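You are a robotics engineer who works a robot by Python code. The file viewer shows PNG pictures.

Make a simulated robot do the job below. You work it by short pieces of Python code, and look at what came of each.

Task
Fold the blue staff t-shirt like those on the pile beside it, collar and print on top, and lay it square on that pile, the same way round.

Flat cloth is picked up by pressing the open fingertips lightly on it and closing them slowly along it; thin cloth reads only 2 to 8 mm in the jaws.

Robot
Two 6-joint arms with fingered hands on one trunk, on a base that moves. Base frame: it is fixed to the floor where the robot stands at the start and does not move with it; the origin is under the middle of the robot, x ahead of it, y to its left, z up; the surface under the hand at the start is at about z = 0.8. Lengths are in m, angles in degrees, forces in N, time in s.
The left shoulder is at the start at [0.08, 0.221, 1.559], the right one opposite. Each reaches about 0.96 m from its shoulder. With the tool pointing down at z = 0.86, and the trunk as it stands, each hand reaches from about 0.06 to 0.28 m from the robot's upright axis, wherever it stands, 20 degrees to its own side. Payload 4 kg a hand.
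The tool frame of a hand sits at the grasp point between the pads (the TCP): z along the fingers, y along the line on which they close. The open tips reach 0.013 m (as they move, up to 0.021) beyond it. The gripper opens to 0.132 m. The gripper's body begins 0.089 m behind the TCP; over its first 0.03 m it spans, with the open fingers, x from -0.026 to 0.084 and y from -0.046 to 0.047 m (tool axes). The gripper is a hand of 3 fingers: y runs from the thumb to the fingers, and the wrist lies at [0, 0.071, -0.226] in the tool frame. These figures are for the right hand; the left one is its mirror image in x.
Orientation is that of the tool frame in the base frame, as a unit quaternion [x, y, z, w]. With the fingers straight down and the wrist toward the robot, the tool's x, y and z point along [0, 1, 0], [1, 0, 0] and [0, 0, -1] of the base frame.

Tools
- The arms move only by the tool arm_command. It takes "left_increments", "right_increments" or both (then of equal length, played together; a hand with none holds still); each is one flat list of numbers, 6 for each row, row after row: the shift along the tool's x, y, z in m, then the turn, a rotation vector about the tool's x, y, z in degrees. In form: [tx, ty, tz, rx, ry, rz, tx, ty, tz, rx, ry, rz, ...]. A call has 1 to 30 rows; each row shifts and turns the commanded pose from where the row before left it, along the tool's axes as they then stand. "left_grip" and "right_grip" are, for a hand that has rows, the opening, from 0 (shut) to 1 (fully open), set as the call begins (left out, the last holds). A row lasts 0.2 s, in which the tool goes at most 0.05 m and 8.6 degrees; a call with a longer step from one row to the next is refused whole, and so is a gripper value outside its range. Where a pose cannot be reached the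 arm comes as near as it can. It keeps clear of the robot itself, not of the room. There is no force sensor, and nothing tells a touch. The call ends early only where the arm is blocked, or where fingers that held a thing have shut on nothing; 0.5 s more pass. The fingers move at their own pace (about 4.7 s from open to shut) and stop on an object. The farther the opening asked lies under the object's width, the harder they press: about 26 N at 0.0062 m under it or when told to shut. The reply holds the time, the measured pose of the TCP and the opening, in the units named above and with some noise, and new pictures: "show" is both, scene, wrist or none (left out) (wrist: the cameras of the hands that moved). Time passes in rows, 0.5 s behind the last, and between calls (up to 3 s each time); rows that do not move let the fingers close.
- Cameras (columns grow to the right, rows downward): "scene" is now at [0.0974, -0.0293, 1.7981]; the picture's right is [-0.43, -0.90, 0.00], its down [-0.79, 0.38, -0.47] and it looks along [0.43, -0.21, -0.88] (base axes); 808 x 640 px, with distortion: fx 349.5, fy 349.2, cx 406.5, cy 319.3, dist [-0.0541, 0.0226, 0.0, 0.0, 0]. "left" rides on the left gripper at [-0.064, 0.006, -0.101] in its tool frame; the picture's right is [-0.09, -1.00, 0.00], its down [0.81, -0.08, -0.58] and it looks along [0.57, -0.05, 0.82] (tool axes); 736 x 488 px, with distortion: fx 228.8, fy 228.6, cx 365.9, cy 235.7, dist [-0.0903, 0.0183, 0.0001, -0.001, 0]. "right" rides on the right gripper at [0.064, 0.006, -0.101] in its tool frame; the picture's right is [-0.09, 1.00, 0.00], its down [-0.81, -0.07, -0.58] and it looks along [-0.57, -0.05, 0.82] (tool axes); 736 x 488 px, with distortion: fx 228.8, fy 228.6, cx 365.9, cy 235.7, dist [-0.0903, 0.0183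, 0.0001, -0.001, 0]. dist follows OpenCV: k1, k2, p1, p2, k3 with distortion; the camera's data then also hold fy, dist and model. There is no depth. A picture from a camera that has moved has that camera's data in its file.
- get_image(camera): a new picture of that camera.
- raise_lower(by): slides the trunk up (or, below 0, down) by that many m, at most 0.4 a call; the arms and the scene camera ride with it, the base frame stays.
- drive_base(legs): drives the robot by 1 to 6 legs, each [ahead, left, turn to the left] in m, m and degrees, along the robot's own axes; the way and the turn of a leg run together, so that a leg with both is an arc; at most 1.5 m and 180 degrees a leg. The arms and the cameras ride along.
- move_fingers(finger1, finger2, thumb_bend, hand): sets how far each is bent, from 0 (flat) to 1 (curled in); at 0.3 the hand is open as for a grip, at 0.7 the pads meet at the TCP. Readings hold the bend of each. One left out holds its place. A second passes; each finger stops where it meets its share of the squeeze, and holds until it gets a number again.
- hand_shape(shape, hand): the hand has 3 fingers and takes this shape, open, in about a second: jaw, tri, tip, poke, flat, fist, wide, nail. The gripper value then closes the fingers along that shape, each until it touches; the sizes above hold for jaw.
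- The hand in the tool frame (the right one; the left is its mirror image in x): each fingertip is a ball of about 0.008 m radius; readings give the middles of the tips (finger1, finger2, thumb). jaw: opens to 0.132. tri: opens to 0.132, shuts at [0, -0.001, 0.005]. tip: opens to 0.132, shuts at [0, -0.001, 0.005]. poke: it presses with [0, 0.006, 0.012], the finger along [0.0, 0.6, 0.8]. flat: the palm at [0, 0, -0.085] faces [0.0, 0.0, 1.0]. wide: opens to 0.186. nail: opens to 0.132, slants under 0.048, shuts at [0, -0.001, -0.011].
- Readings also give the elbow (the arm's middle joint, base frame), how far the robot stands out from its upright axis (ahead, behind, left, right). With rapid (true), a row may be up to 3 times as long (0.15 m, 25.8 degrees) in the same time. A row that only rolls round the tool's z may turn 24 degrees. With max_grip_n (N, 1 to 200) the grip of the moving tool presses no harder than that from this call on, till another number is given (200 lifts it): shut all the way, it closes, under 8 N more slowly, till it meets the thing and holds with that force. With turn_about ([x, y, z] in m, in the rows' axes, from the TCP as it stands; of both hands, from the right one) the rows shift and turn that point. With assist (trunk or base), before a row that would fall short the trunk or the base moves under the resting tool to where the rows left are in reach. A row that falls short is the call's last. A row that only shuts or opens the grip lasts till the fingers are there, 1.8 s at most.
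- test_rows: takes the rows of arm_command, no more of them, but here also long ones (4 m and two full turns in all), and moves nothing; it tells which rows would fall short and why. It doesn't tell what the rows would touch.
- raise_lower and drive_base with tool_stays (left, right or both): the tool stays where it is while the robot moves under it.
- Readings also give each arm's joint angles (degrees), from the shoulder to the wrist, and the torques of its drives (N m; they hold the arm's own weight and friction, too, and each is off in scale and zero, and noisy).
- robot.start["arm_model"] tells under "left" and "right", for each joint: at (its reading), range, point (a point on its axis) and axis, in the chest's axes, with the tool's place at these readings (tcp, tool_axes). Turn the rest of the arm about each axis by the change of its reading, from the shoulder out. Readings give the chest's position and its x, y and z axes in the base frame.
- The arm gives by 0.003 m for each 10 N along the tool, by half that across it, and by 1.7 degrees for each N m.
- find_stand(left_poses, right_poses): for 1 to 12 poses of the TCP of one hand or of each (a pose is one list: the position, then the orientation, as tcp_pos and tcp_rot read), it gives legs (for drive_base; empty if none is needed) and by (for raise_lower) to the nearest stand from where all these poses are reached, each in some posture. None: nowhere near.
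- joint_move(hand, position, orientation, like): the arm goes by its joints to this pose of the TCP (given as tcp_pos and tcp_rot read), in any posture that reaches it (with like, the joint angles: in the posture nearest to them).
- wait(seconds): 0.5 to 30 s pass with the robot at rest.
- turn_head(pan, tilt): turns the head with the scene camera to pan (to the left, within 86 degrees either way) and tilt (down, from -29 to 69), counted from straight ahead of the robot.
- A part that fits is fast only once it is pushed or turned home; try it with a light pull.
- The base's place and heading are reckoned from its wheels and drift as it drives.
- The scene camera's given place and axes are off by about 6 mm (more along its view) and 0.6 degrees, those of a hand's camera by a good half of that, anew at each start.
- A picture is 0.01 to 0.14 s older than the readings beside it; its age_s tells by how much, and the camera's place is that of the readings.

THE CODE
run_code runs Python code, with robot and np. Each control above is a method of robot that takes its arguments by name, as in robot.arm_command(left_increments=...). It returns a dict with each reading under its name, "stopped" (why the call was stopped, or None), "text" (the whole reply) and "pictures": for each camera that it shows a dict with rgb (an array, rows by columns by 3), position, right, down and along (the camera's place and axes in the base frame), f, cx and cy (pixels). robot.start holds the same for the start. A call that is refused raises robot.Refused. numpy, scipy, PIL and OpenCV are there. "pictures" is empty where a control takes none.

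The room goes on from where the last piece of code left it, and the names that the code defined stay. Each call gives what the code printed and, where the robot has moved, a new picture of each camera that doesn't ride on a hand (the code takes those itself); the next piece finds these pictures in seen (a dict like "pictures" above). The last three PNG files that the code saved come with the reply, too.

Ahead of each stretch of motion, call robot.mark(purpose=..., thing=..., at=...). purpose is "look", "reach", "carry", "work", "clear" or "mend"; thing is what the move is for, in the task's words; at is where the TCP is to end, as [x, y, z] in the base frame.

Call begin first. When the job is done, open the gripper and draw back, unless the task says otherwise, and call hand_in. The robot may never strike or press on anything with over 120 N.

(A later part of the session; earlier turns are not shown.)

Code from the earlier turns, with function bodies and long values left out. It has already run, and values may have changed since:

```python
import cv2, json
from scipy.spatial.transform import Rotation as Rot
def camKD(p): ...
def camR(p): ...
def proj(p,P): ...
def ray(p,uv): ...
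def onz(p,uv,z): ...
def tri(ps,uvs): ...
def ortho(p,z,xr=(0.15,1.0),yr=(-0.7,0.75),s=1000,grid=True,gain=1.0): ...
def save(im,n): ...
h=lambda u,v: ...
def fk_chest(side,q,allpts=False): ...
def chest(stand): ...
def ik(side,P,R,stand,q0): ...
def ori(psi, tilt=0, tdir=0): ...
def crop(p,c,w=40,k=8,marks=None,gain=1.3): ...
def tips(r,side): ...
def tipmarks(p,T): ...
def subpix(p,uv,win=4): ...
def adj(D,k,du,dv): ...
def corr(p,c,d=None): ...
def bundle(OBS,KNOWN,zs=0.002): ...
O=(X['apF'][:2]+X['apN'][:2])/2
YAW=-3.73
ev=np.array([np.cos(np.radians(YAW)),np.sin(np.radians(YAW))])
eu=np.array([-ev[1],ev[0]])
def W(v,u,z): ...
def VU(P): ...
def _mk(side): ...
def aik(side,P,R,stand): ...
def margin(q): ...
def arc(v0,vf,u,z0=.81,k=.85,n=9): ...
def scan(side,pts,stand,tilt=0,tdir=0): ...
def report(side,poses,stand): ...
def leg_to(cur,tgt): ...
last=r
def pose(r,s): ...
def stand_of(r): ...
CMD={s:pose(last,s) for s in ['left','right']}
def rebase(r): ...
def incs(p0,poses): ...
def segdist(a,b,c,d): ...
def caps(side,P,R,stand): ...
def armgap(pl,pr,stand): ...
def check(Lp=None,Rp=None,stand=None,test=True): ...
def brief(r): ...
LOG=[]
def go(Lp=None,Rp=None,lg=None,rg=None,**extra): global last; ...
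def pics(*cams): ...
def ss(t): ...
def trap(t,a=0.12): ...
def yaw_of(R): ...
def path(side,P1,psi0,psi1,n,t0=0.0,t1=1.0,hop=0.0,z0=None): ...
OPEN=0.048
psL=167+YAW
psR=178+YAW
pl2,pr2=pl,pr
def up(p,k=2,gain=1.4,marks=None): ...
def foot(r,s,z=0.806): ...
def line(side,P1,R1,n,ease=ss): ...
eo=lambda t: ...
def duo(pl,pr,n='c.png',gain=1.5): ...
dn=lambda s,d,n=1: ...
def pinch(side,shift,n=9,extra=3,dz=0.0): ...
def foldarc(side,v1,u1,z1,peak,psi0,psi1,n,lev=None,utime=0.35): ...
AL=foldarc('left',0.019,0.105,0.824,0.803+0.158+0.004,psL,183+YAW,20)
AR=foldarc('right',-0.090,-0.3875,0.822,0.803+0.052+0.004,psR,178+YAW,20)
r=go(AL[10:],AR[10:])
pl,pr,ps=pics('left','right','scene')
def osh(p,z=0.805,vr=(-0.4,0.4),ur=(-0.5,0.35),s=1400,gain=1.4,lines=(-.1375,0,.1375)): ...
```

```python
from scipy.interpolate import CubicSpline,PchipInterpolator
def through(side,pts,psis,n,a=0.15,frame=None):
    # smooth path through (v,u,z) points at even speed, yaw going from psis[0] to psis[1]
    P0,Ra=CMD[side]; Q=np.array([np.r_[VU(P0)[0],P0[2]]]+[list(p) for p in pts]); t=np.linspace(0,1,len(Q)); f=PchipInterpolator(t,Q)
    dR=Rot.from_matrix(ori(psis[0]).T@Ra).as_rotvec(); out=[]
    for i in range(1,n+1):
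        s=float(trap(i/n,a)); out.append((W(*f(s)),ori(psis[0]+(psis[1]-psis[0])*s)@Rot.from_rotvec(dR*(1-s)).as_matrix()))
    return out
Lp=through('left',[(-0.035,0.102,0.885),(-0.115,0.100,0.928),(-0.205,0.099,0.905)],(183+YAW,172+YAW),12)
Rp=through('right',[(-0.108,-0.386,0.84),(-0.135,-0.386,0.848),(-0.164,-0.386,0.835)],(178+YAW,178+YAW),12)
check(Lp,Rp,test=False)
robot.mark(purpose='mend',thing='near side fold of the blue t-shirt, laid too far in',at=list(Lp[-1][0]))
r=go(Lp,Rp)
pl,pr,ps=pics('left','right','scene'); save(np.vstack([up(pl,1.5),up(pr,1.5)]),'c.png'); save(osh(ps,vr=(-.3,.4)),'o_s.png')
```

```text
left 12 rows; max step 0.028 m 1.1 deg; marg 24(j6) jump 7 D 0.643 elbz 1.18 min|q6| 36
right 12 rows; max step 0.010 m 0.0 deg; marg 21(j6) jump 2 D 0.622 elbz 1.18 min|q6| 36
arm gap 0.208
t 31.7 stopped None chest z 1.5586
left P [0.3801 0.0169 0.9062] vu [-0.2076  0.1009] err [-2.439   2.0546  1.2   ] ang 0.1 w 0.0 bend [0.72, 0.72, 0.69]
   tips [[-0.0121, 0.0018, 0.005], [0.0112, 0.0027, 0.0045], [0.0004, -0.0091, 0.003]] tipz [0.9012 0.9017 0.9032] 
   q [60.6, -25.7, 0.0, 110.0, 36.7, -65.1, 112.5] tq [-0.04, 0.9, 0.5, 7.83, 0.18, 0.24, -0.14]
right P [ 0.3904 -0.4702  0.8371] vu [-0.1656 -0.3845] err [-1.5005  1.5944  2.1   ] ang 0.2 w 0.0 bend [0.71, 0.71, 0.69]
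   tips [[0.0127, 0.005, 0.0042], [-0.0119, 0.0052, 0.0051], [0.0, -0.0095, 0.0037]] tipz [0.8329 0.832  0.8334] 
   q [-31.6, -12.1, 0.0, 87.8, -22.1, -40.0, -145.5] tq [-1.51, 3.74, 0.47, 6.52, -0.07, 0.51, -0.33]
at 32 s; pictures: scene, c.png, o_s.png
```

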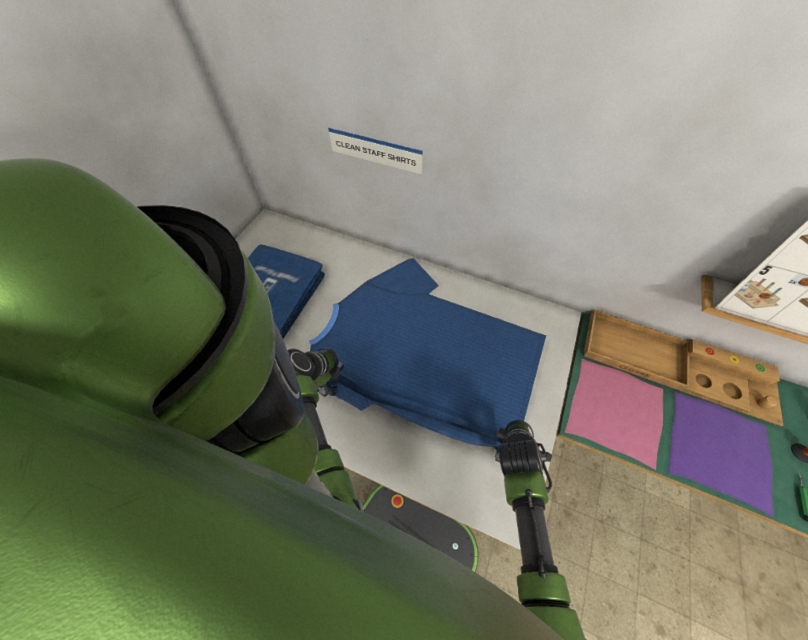

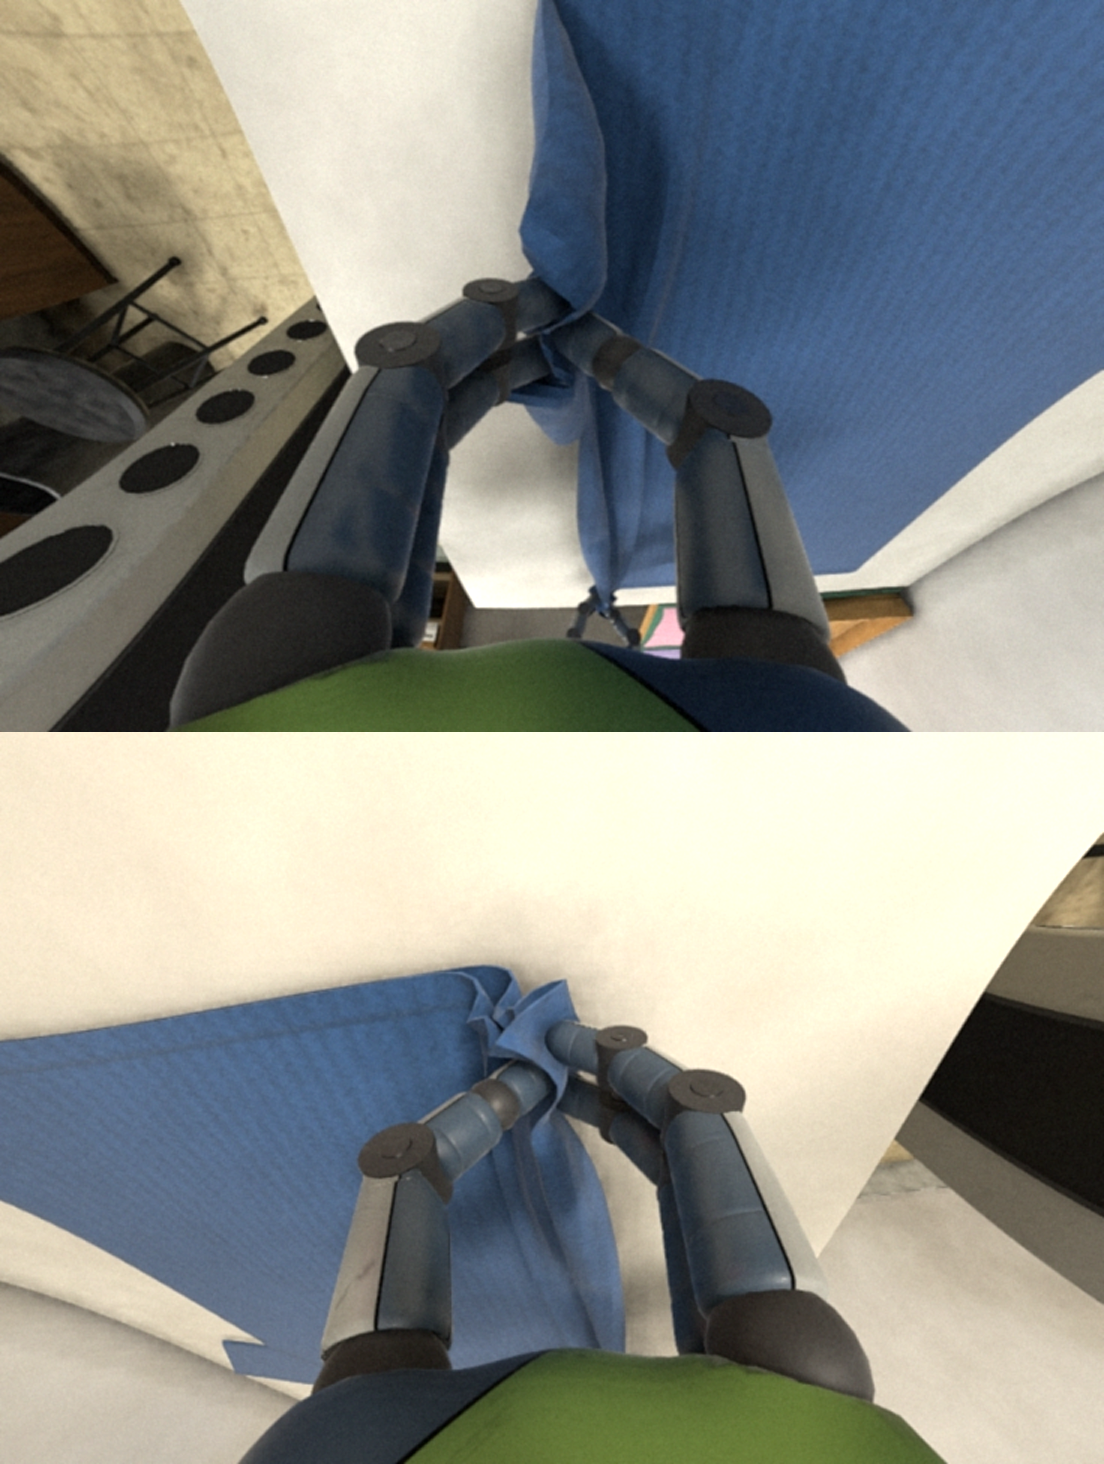

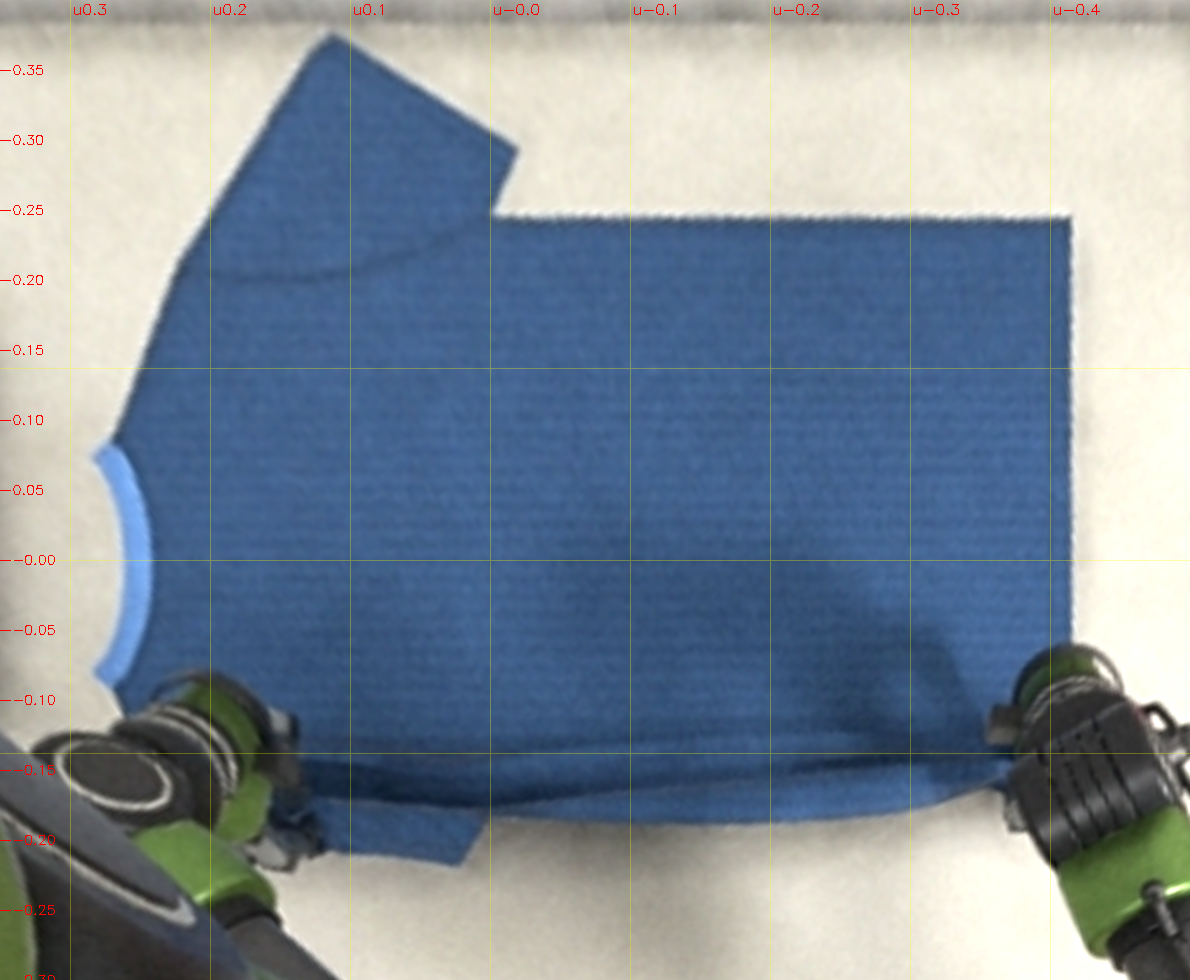

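```python
Lp=through('left',[(-0.135,0.099,0.910),(-0.07,0.099,0.885),(-0.014,0.100,0.831)],(172+YAW,183+YAW),14)
Rp=through('right',[(-0.143,-0.386,0.835),(-0.124,-0.386,0.832),(-0.108,-0.386,0.823)],(178+YAW,178+YAW),14)
check(Lp,Rp,test=False)
robot.mark(purpose='work',thing='fold the near side of the blue t-shirt inward',at=list(Lp[-1][0]))
r=go(Lp,Rp)
pl,pr,ps=pics('left','right','scene'); save(np.vstack([up(pl,1.5),up(pr,1.5)]),'c.png'); save(osh(ps,vr=(-.3,.4)),'o_s.png')
```

```text
left 14 rows; max step 0.020 m 0.9 deg; marg 24(j6) jump 5 D 0.618 elbz 1.18 min|q6| 38
right 14 rows; max step 0.005 m 0.0 deg; marg 22(j6) jump 1 D 0.611 elbz 1.18 min|q6| 37
arm gap 0.211
t 36.0 stopped None chest z 1.5586
left P [0.5709 0.0052 0.832 ] vu [-0.0164  0.1016] err [-2.2994  1.7821  1.    ] ang 0.3 w 0.0 bend [0.72, 0.72, 0.69]
   tips [[-0.0121, 0.0018, 0.005], [0.0112, 0.0027, 0.0045], [0.0004, -0.0091, 0.003]] tipz [0.827  0.8275 0.829 ] 
   q [35.2, -0.5, 0.0, 75.5, 21.7, -38.7, 146.3] tq [0.15, 7.93, 0.08, 7.56, 0.13, 0.68, -0.27]
right P [ 0.4461 -0.4737  0.8247] vu [-0.1098 -0.3844] err [-1.6819  1.7375  1.7   ] ang 0.2 w 0.0 bend [0.71, 0.71, 0.69]
   tips [[0.0127, 0.005, 0.0042], [-0.0119, 0.0052, 0.0051], [0.0, -0.0095, 0.0037]] tipz [0.8205 0.8196 0.821 ] 
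   q [-28.3, -3.5, 0.0, 77.4, -20.1, -37.1, -149.2] tq [-1.31, 6.77, 0.26, 6.91, -0.1, 0.45, -0.39]
at 37 s; pictures: scene, c.png, o_s.png
```

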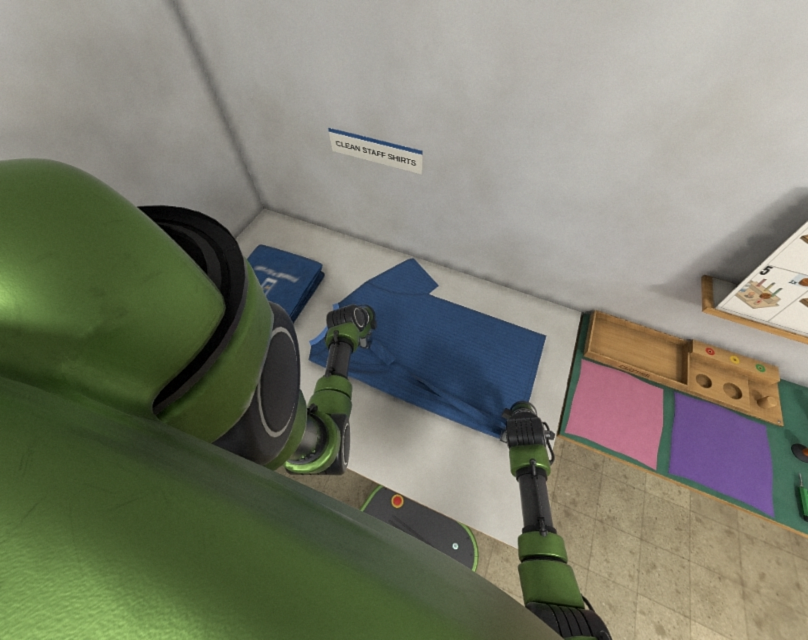

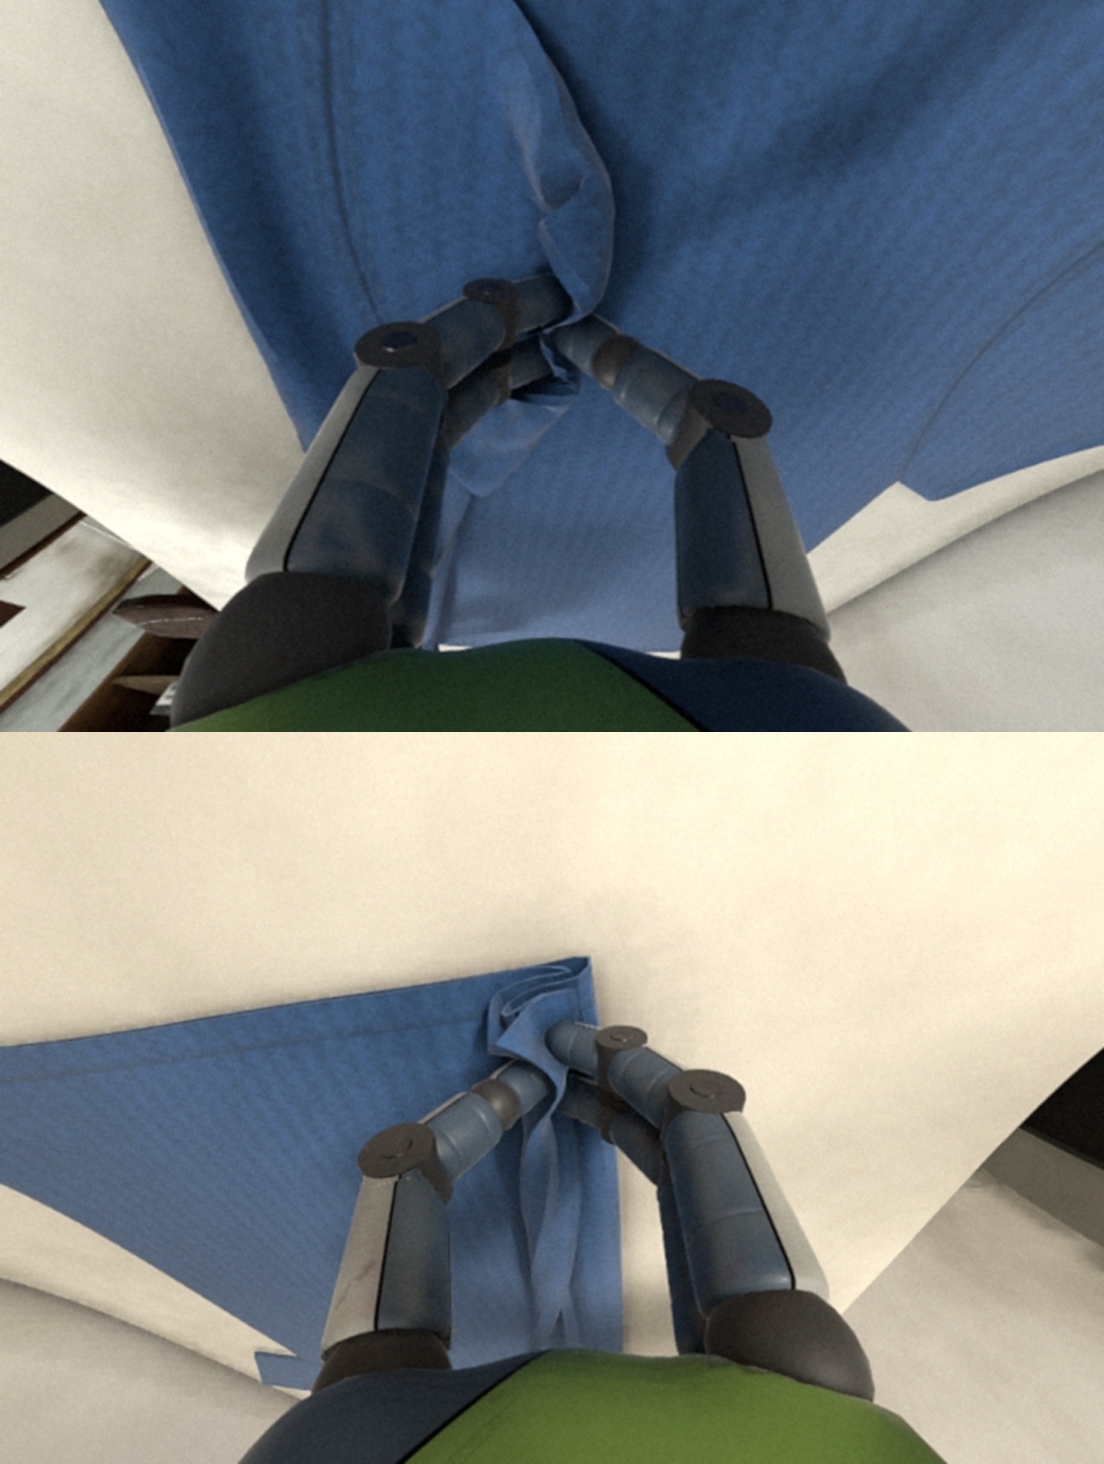

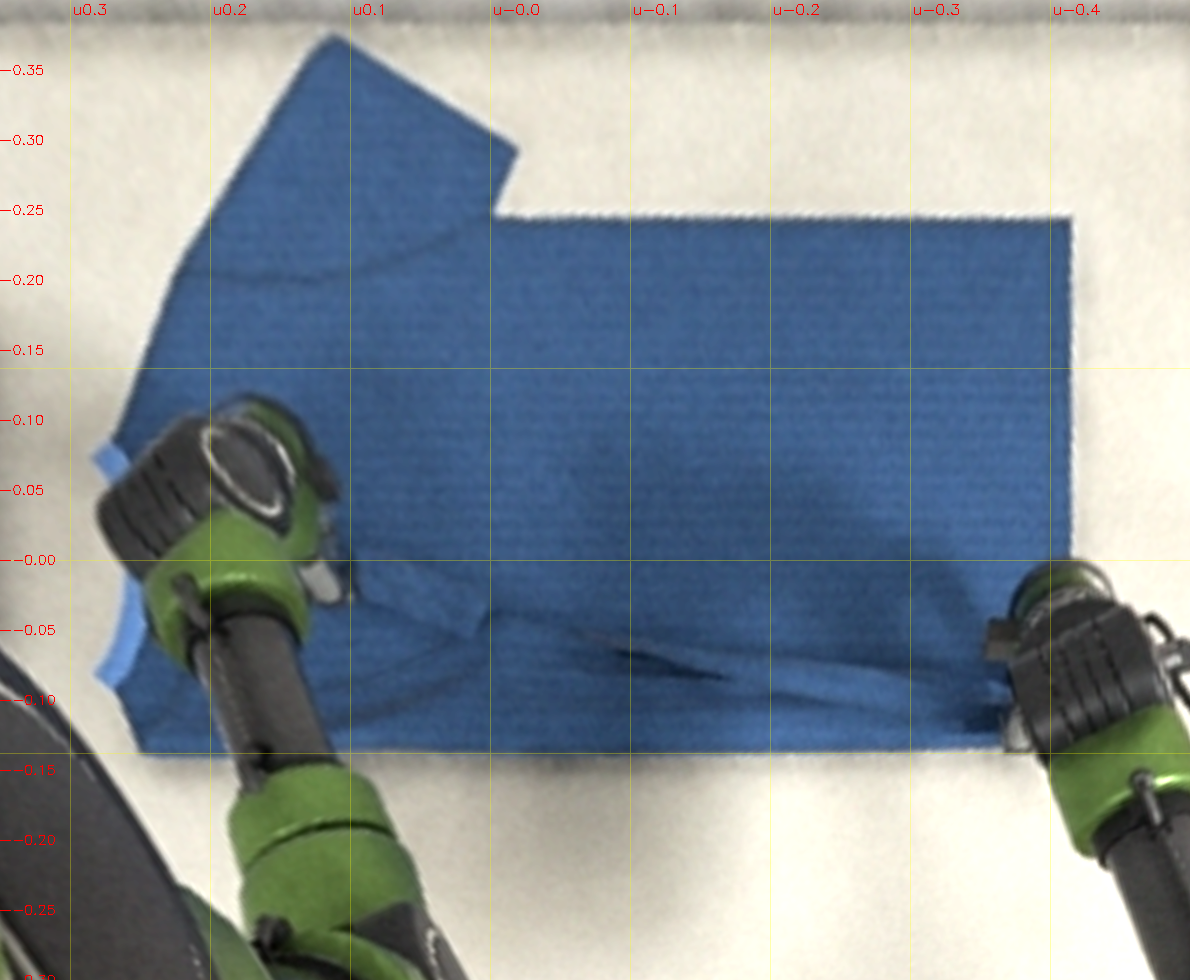

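```python
lin=lambda t:t
def shift(side,dv,du,dz,n,ease=ss,R=None):
    P,R0_=CMD[side]; return line(side,P+np.r_[dv*ev+du*eu,dz],R0_ if R is None else R,n,ease)
Lp=shift('left',0.03,0,-0.004,8,lin); Rp=shift('right',0.028,0,0.0,8,lin)
robot.mark(purpose='clear',thing='near side of the blue t-shirt',at=list(Lp[-1][0]))
r=go(Lp,Rp,OPEN/.132,OPEN/.132)
pl,pr=pics('left','right'); save(np.vstack([up(pl,2)[100:800],up(pr,2)[100:800]]),'c.png')
```

```text
t 38.6 stopped None chest z 1.5586
left P [0.6007 0.0028 0.828 ] vu [0.0135 0.1012] err [-2.4359  1.3338  1.    ] ang 0.2 w 0.0488 bend [0.55, 0.55, 0.55]
   tips [[-0.012, 0.0325, 0.005], [0.0118, 0.0317, 0.0049], [0.0003, -0.0343, 0.0045]] tipz [0.823  0.823  0.8235] 
   q [33.4, 4.1, 0.0, 69.6, 20.7, -36.8, 148.2] tq [-0.55, 9.19, 0.22, 7.57, 0.08, 0.78, -0.15]
right P [ 0.4739 -0.4754  0.8241] vu [-0.0819 -0.3843] err [-1.8226  1.859   1.1   ] ang 0.3 w 0.0484 bend [0.55, 0.55, 0.55]
   tips [[0.0122, 0.0325, 0.0043], [-0.0119, 0.0317, 0.0049], [0.0004, -0.0332, 0.0038]] tipz [0.8199 0.8193 0.8202] 
   q [-27.0, 0.7, 0.0, 72.8, -19.1, -36.3, -150.8] tq [-1.49, 9.43, 0.81, 6.86, -0.11, 0.6, -0.32]
at 39 s; pictures: scene, c.png
```

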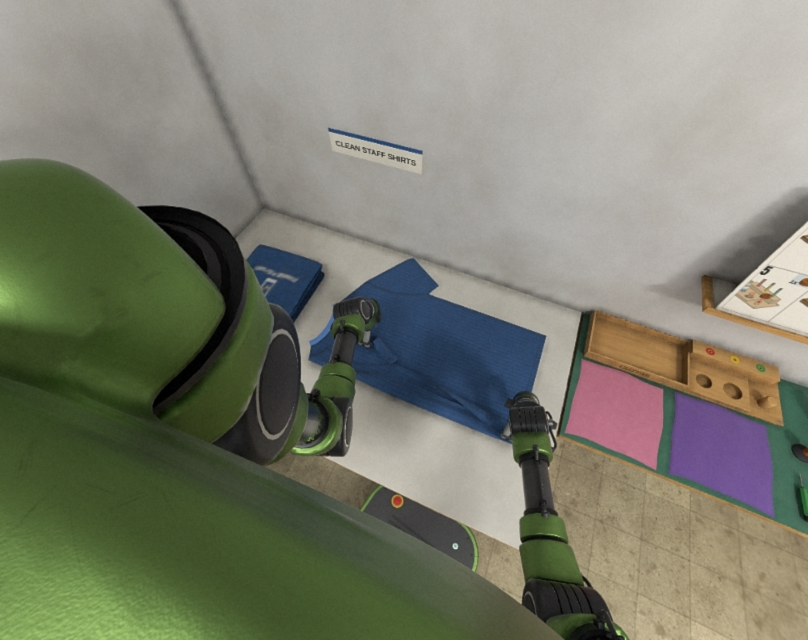

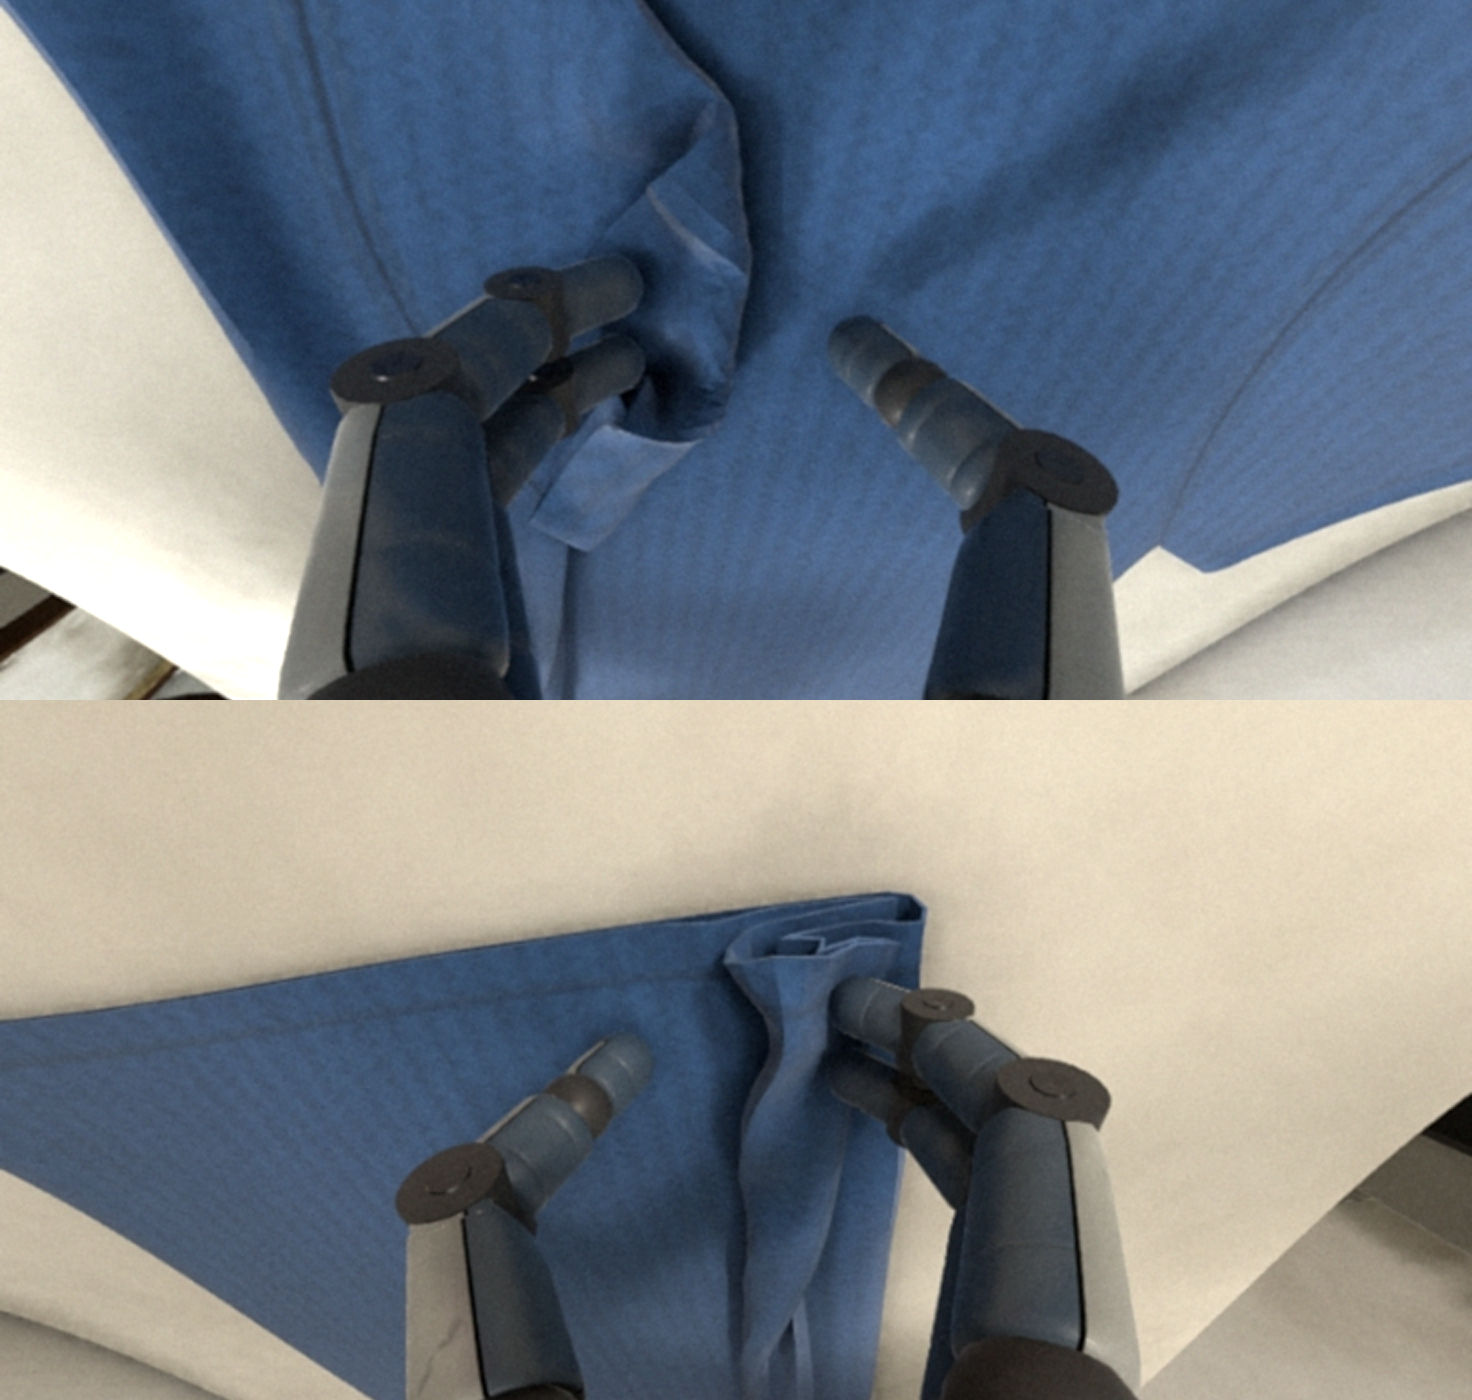

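```python
Lp=shift('left',0.045,0,-0.003,5); Rp=shift('right',0.042,0,-0.001,5)
robot.mark(purpose='work',thing='smooth the folded edge of the blue t-shirt',at=list(Lp[-1][0]))
r=go(Lp,Rp)
pl,pr,ps=pics('left','right','scene'); save(np.vstack([up(pl,2)[100:800],up(pr,2)[100:800]]),'c.png'); save(osh(ps,vr=(-.2,.2)),'o_s.png')
```

```text
t 40.2 stopped None chest z 1.5586
left P [0.6457 0.0001 0.8258] vu [0.0586 0.1014] err [-2.3406  1.5613  1.8   ] ang 0.3 w 0.0489 bend [0.55, 0.55, 0.55]
   tips [[-0.012, 0.0325, 0.005], [0.0118, 0.0317, 0.0049], [0.0003, -0.0343, 0.0045]] tipz [0.8207 0.8207 0.8214] 
   q [31.1, 11.7, 0.0, 59.5, 19.8, -33.6, 150.2] tq [-0.59, 10.92, 0.26, 7.58, 0.01, 0.59, -0.09]
right P [ 0.5161 -0.4782  0.824 ] vu [-0.0396 -0.3843] err [-1.5336  1.7913  2.    ] ang 0.3 w 0.0485 bend [0.55, 0.55, 0.55]
   tips [[0.0122, 0.0325, 0.0043], [-0.0119, 0.0317, 0.0049], [0.0004, -0.0332, 0.0038]] tipz [0.8197 0.8191 0.8202] 
   q [-25.4, 7.5, 0.0, 64.6, -18.2, -34.4, -152.6] tq [-1.09, 11.07, 0.68, 6.92, 0.21, 0.59, -0.27]
at 41 s; pictures: scene, c.png, o_s.png
```

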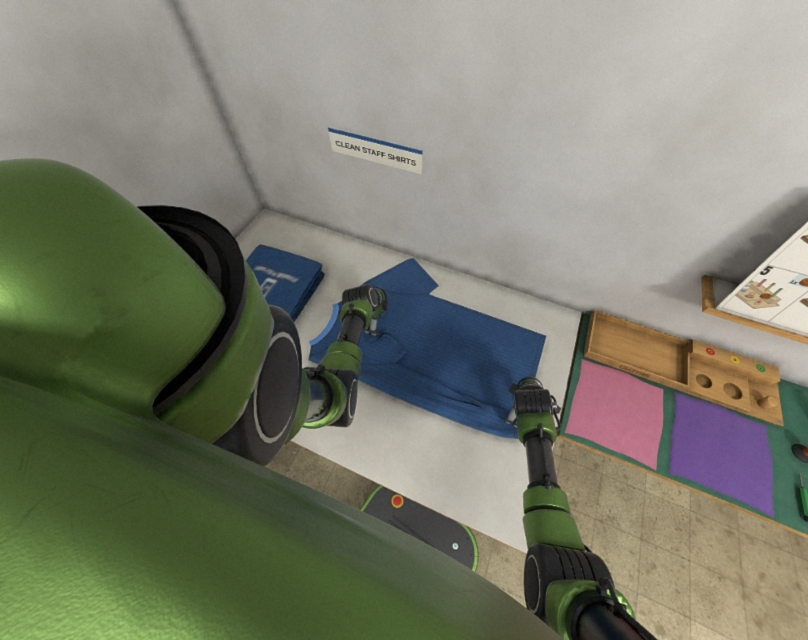

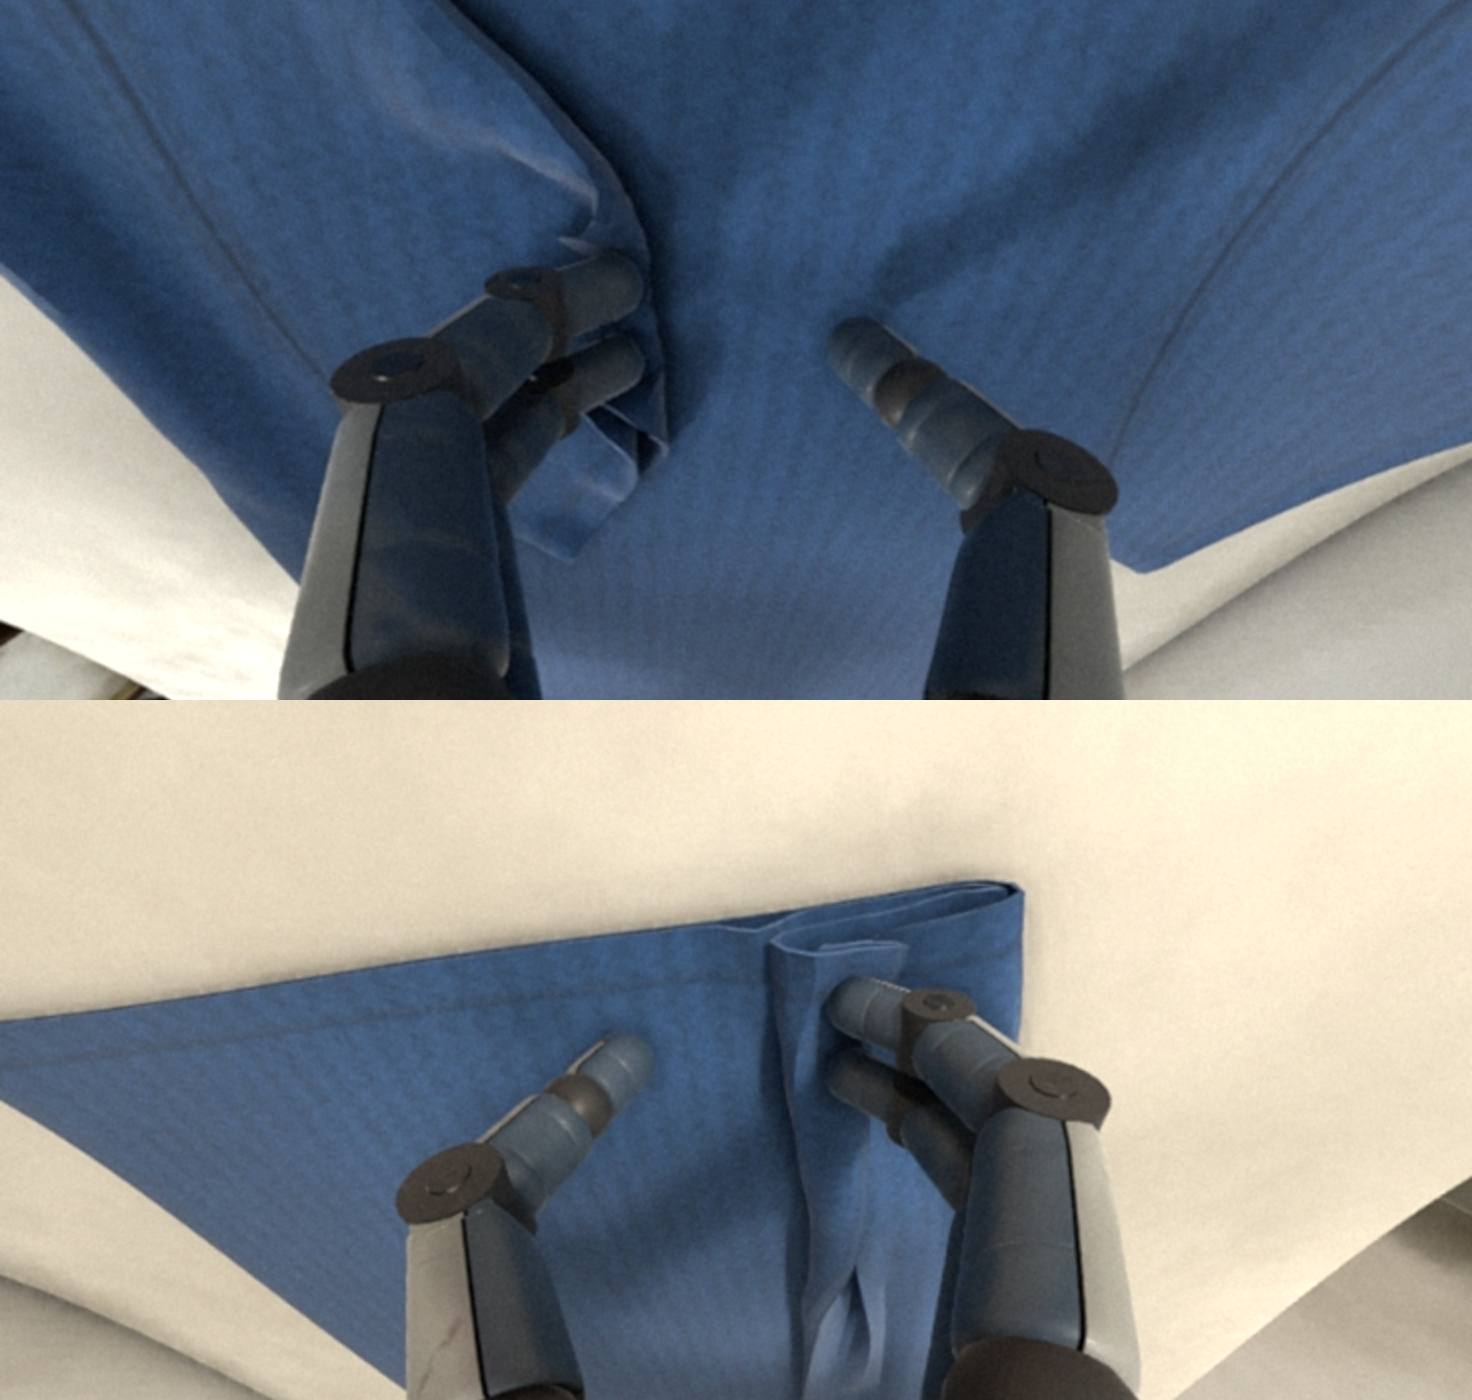

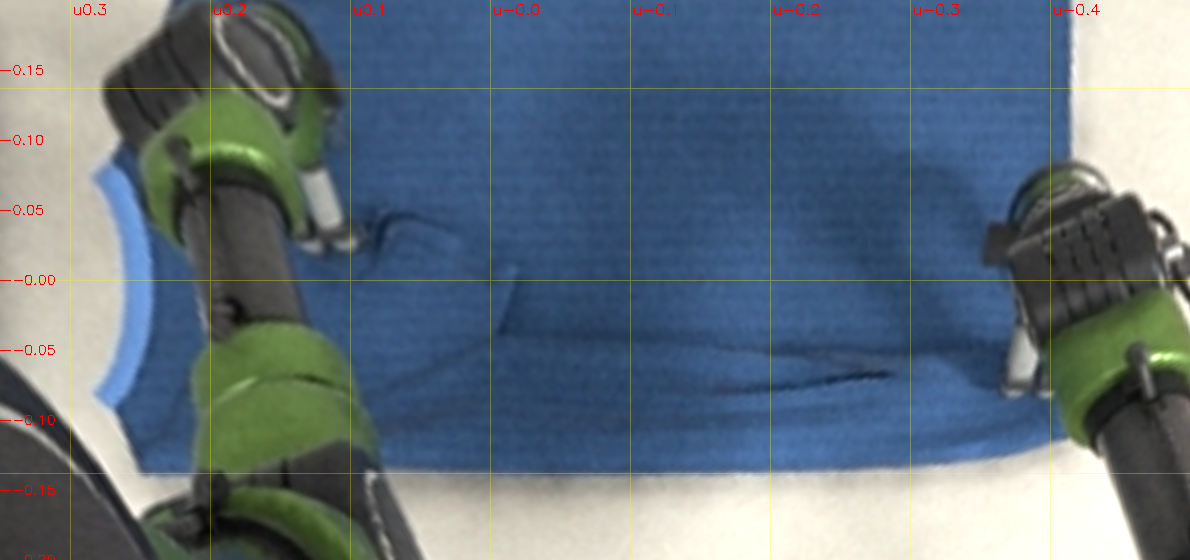

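```python
OP2=0.034
Lp=through('left',[(0.085,0.100,0.8235),(0.115,0.100,0.8235),(0.14,0.100,0.835),(0.165,0.098,0.875)],(183+YAW,172+YAW),10)
Rp=through('right',[(-0.038,-0.386,0.845),(-0.02,-0.386,0.87),(0.03,-0.386,0.878),(0.075,-0.386,0.878)],(178+YAW,172+YAW),10)
check(Lp,Rp)
r=go(Lp,Rp,OP2/.132,OP2/.132)
pl,pr,ps=pics('left','right','scene'); save(np.vstack([up(pl,1.5),up(pr,1.5)]),'c.png'); save(osh(ps,vr=(-.2,.4)),'o_s.png')
# column front face from the earlier right-hand picture
S1=stand_of(last); Rb=Rot.from_euler('z',S1[2],degrees=True).as_matrix()[:2,:2]; c=Rb.T@(pr2['position'][:2]-np.array(S1[:2]))
bs=[]
for uv in [(1300,252),(1300,355),(1300,565),(1300,672)]:
    d=Rb.T@ray(pr2,[h(*uv)])[0][:2]; bs.append(d[1]/d[0])
for a,b in [(0,3),(1,2)]:
    xf=c[0]-2*c[1]/(bs[a]+bs[b]); print('front',xf,'half width',c[1]+bs[a]*(xf-c[0]))
```

```text
left 10 rows; max step 0.023 m 1.3 deg; marg 21(j6) jump 6 D 0.711 elbz 1.20 min|q6| 27
right 10 rows; max step 0.027 m 0.7 deg; marg 19(j6) jump 7 D 0.689 elbz 1.19 min|q6| 34
arm gap 0.302
every row is in reach
left fingertips at the last pose, as now bent (base frame): [[0.72, 0.009, 0.872], [0.716, -0.014, 0.872], [0.783, -0.016, 0.873]]
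right fingertips at the last pose, as now bent (base frame): [[0.595, -0.491, 0.875], [0.6, -0.468, 0.875], [0.661, -0.493, 0.876]]
t 44.1 stopped None chest z 1.5586
left P [ 0.7497 -0.0096  0.8768] vu [0.163  0.0985] err [-1.9901  0.6227  1.8   ] ang 0.3 w 0.0338 bend [0.6, 0.6, 0.6]
   tips [[-0.0121, 0.025, 0.0045], [0.0124, 0.0253, 0.0049], [-0.0007, -0.0262, 0.0037]] tipz [0.8724 0.8719 0.873 ] 
   q [28.3, 28.9, 0.0, 42.7, 26.6, -37.4, 138.4] tq [-0.01, 15.35, 0.0, 7.39, 0.09, 0.6, -0.18]
right P [ 0.6289 -0.4859  0.8795] vu [ 0.0734 -0.3847] err [-1.4943  1.4425  1.5   ] ang 0.3 w 0.0345 bend [0.6, 0.6, 0.6]
   tips [[0.0117, 0.024, 0.0043], [-0.0122, 0.0253, 0.0047], [0.0004, -0.0266, 0.0044]] tipz [0.8753 0.8749 0.875 ] 
   q [-23.0, 24.8, 0.0, 49.8, -20.3, -37.9, -148.6] tq [-2.25, 15.55, 0.66, 6.95, -0.17, 0.41, -0.32]
front -0.09054660479106558 half width -0.1269528306584237
front -0.0867933378470212 half width -0.06297049329985249
at 44 s; pictures: scene, c.png, o_s.png
```

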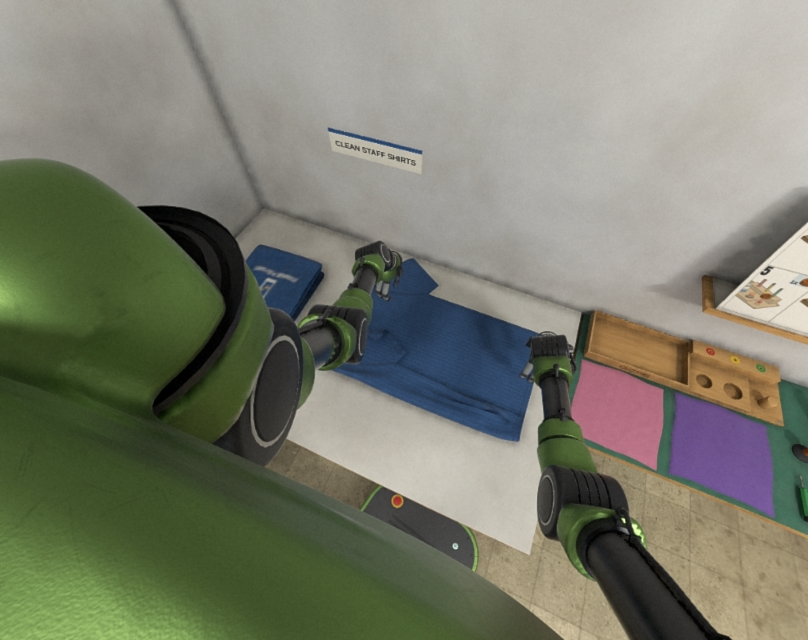

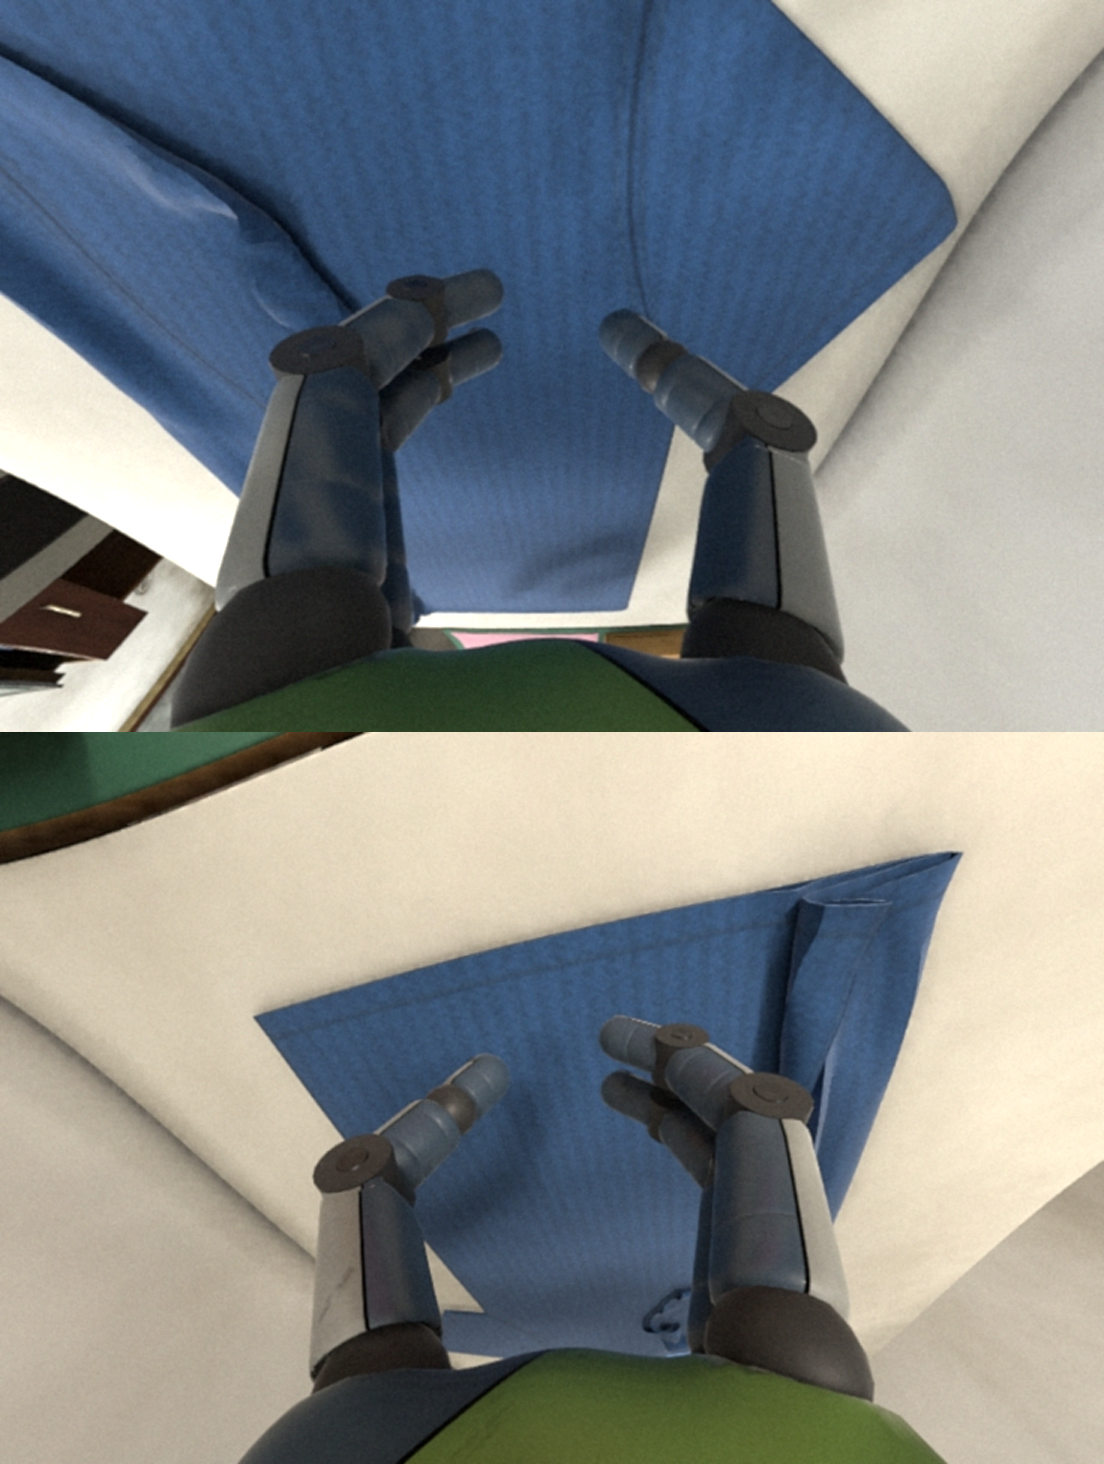

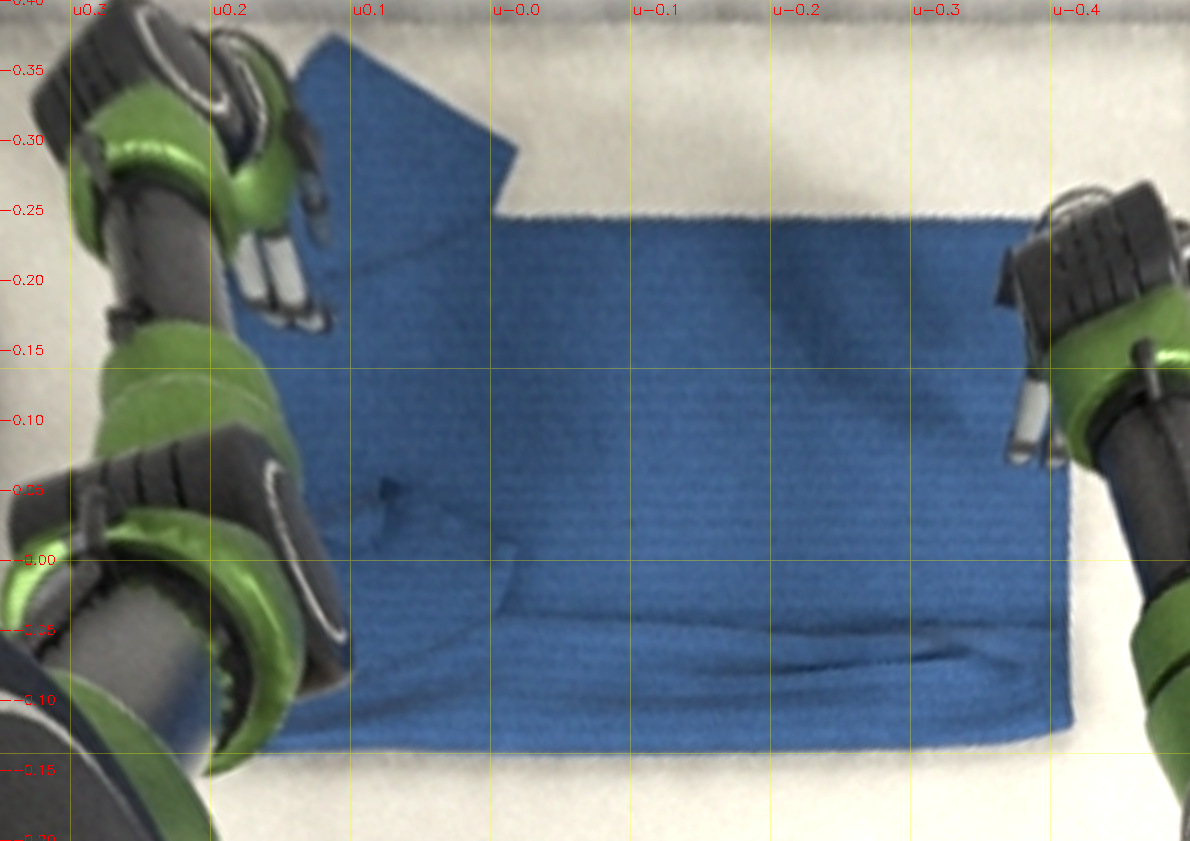

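```python
print('far hem',VU(onz(pr,[((255-.25)/1.5,(1017-732-.25)/1.5)],0.803)),'far tip',VU(onz(pl,[((957-.25)/1.5,(222-.25)/1.5)],0.803)))
print('wall',VU(onz(pl,[((1060)/1.5,(95)/1.5),(840/1.5,430/1.5)],0.80)))
S1=stand_of(last)
for dz in [-.27,-.29,-.31]:
    s_=S1[:3]+(dz,)
    for psi in [160,168]:
        for v0 in [.305,.315]:
            print(dz,psi,v0,'L',report('left',[(W(v0,.10,.865),ori(psi+YAW)),(W(v0,.10,.812),ori(psi+YAW)),(W(.14,.1,.91),ori(psi+YAW)),(W(.01,.10,.83),ori(psi+YAW)),(W(-.07,.10,.83),ori(psi+YAW))],s_))
    print(dz,'R',report('right',[CMD['right'],(W(.222,-.385,.865),ori(168+YAW)),(W(.222,-.385,.812),ori(168+YAW)),(W(.08,-.385,.825),ori(168+YAW))],s_))
```

```text
far hem [[ 0.2433 -0.4191]] far tip [[0.3785 0.1151]]
wall [[ 0.3884  0.1651]
 [ 0.3878 -0.0478]]
-0.27 160 0.305 L marg 14(j3) jump 80 D 0.721 elbz 0.91 min|q6| 47
-0.27 160 0.315 L unreach
-0.27 168 0.305 L marg 17(j6) jump 71 D 0.716 elbz 0.91 min|q6| 48
-0.27 168 0.315 L unreach
-0.27 R marg 9(j6) jump 54 D 0.709 elbz 0.96 min|q6| 50
-0.29 160 0.305 L marg 19(j5) jump 68 D 0.714 elbz 0.89 min|q6| 54
-0.29 160 0.315 L unreach
-0.29 168 0.305 L marg 16(j6) jump 65 D 0.709 elbz 0.89 min|q6| 53
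-0.29 168 0.315 L marg 16(j6) jump 76 D 0.718 elbz 0.89 min|q6| 48
-0.29 R marg 8(j6) jump 50 D 0.702 elbz 0.95 min|q6| 54
-0.31 160 0.305 L marg 16(j5) jump 63 D 0.708 elbz 0.87 min|q6| 59
-0.31 160 0.315 L marg 16(j5) jump 73 D 0.717 elbz 0.87 min|q6| 54
-0.31 168 0.305 L marg 15(j6) jump 61 D 0.703 elbz 0.87 min|q6| 57
-0.31 168 0.315 L marg 15(j6) jump 69 D 0.712 elbz 0.87 min|q6| 53
-0.31 R marg 8(j6) jump 48 D 0.696 elbz 0.93 min|q6| 58
at 44 s; pictures: none, as the robot has not moved
```

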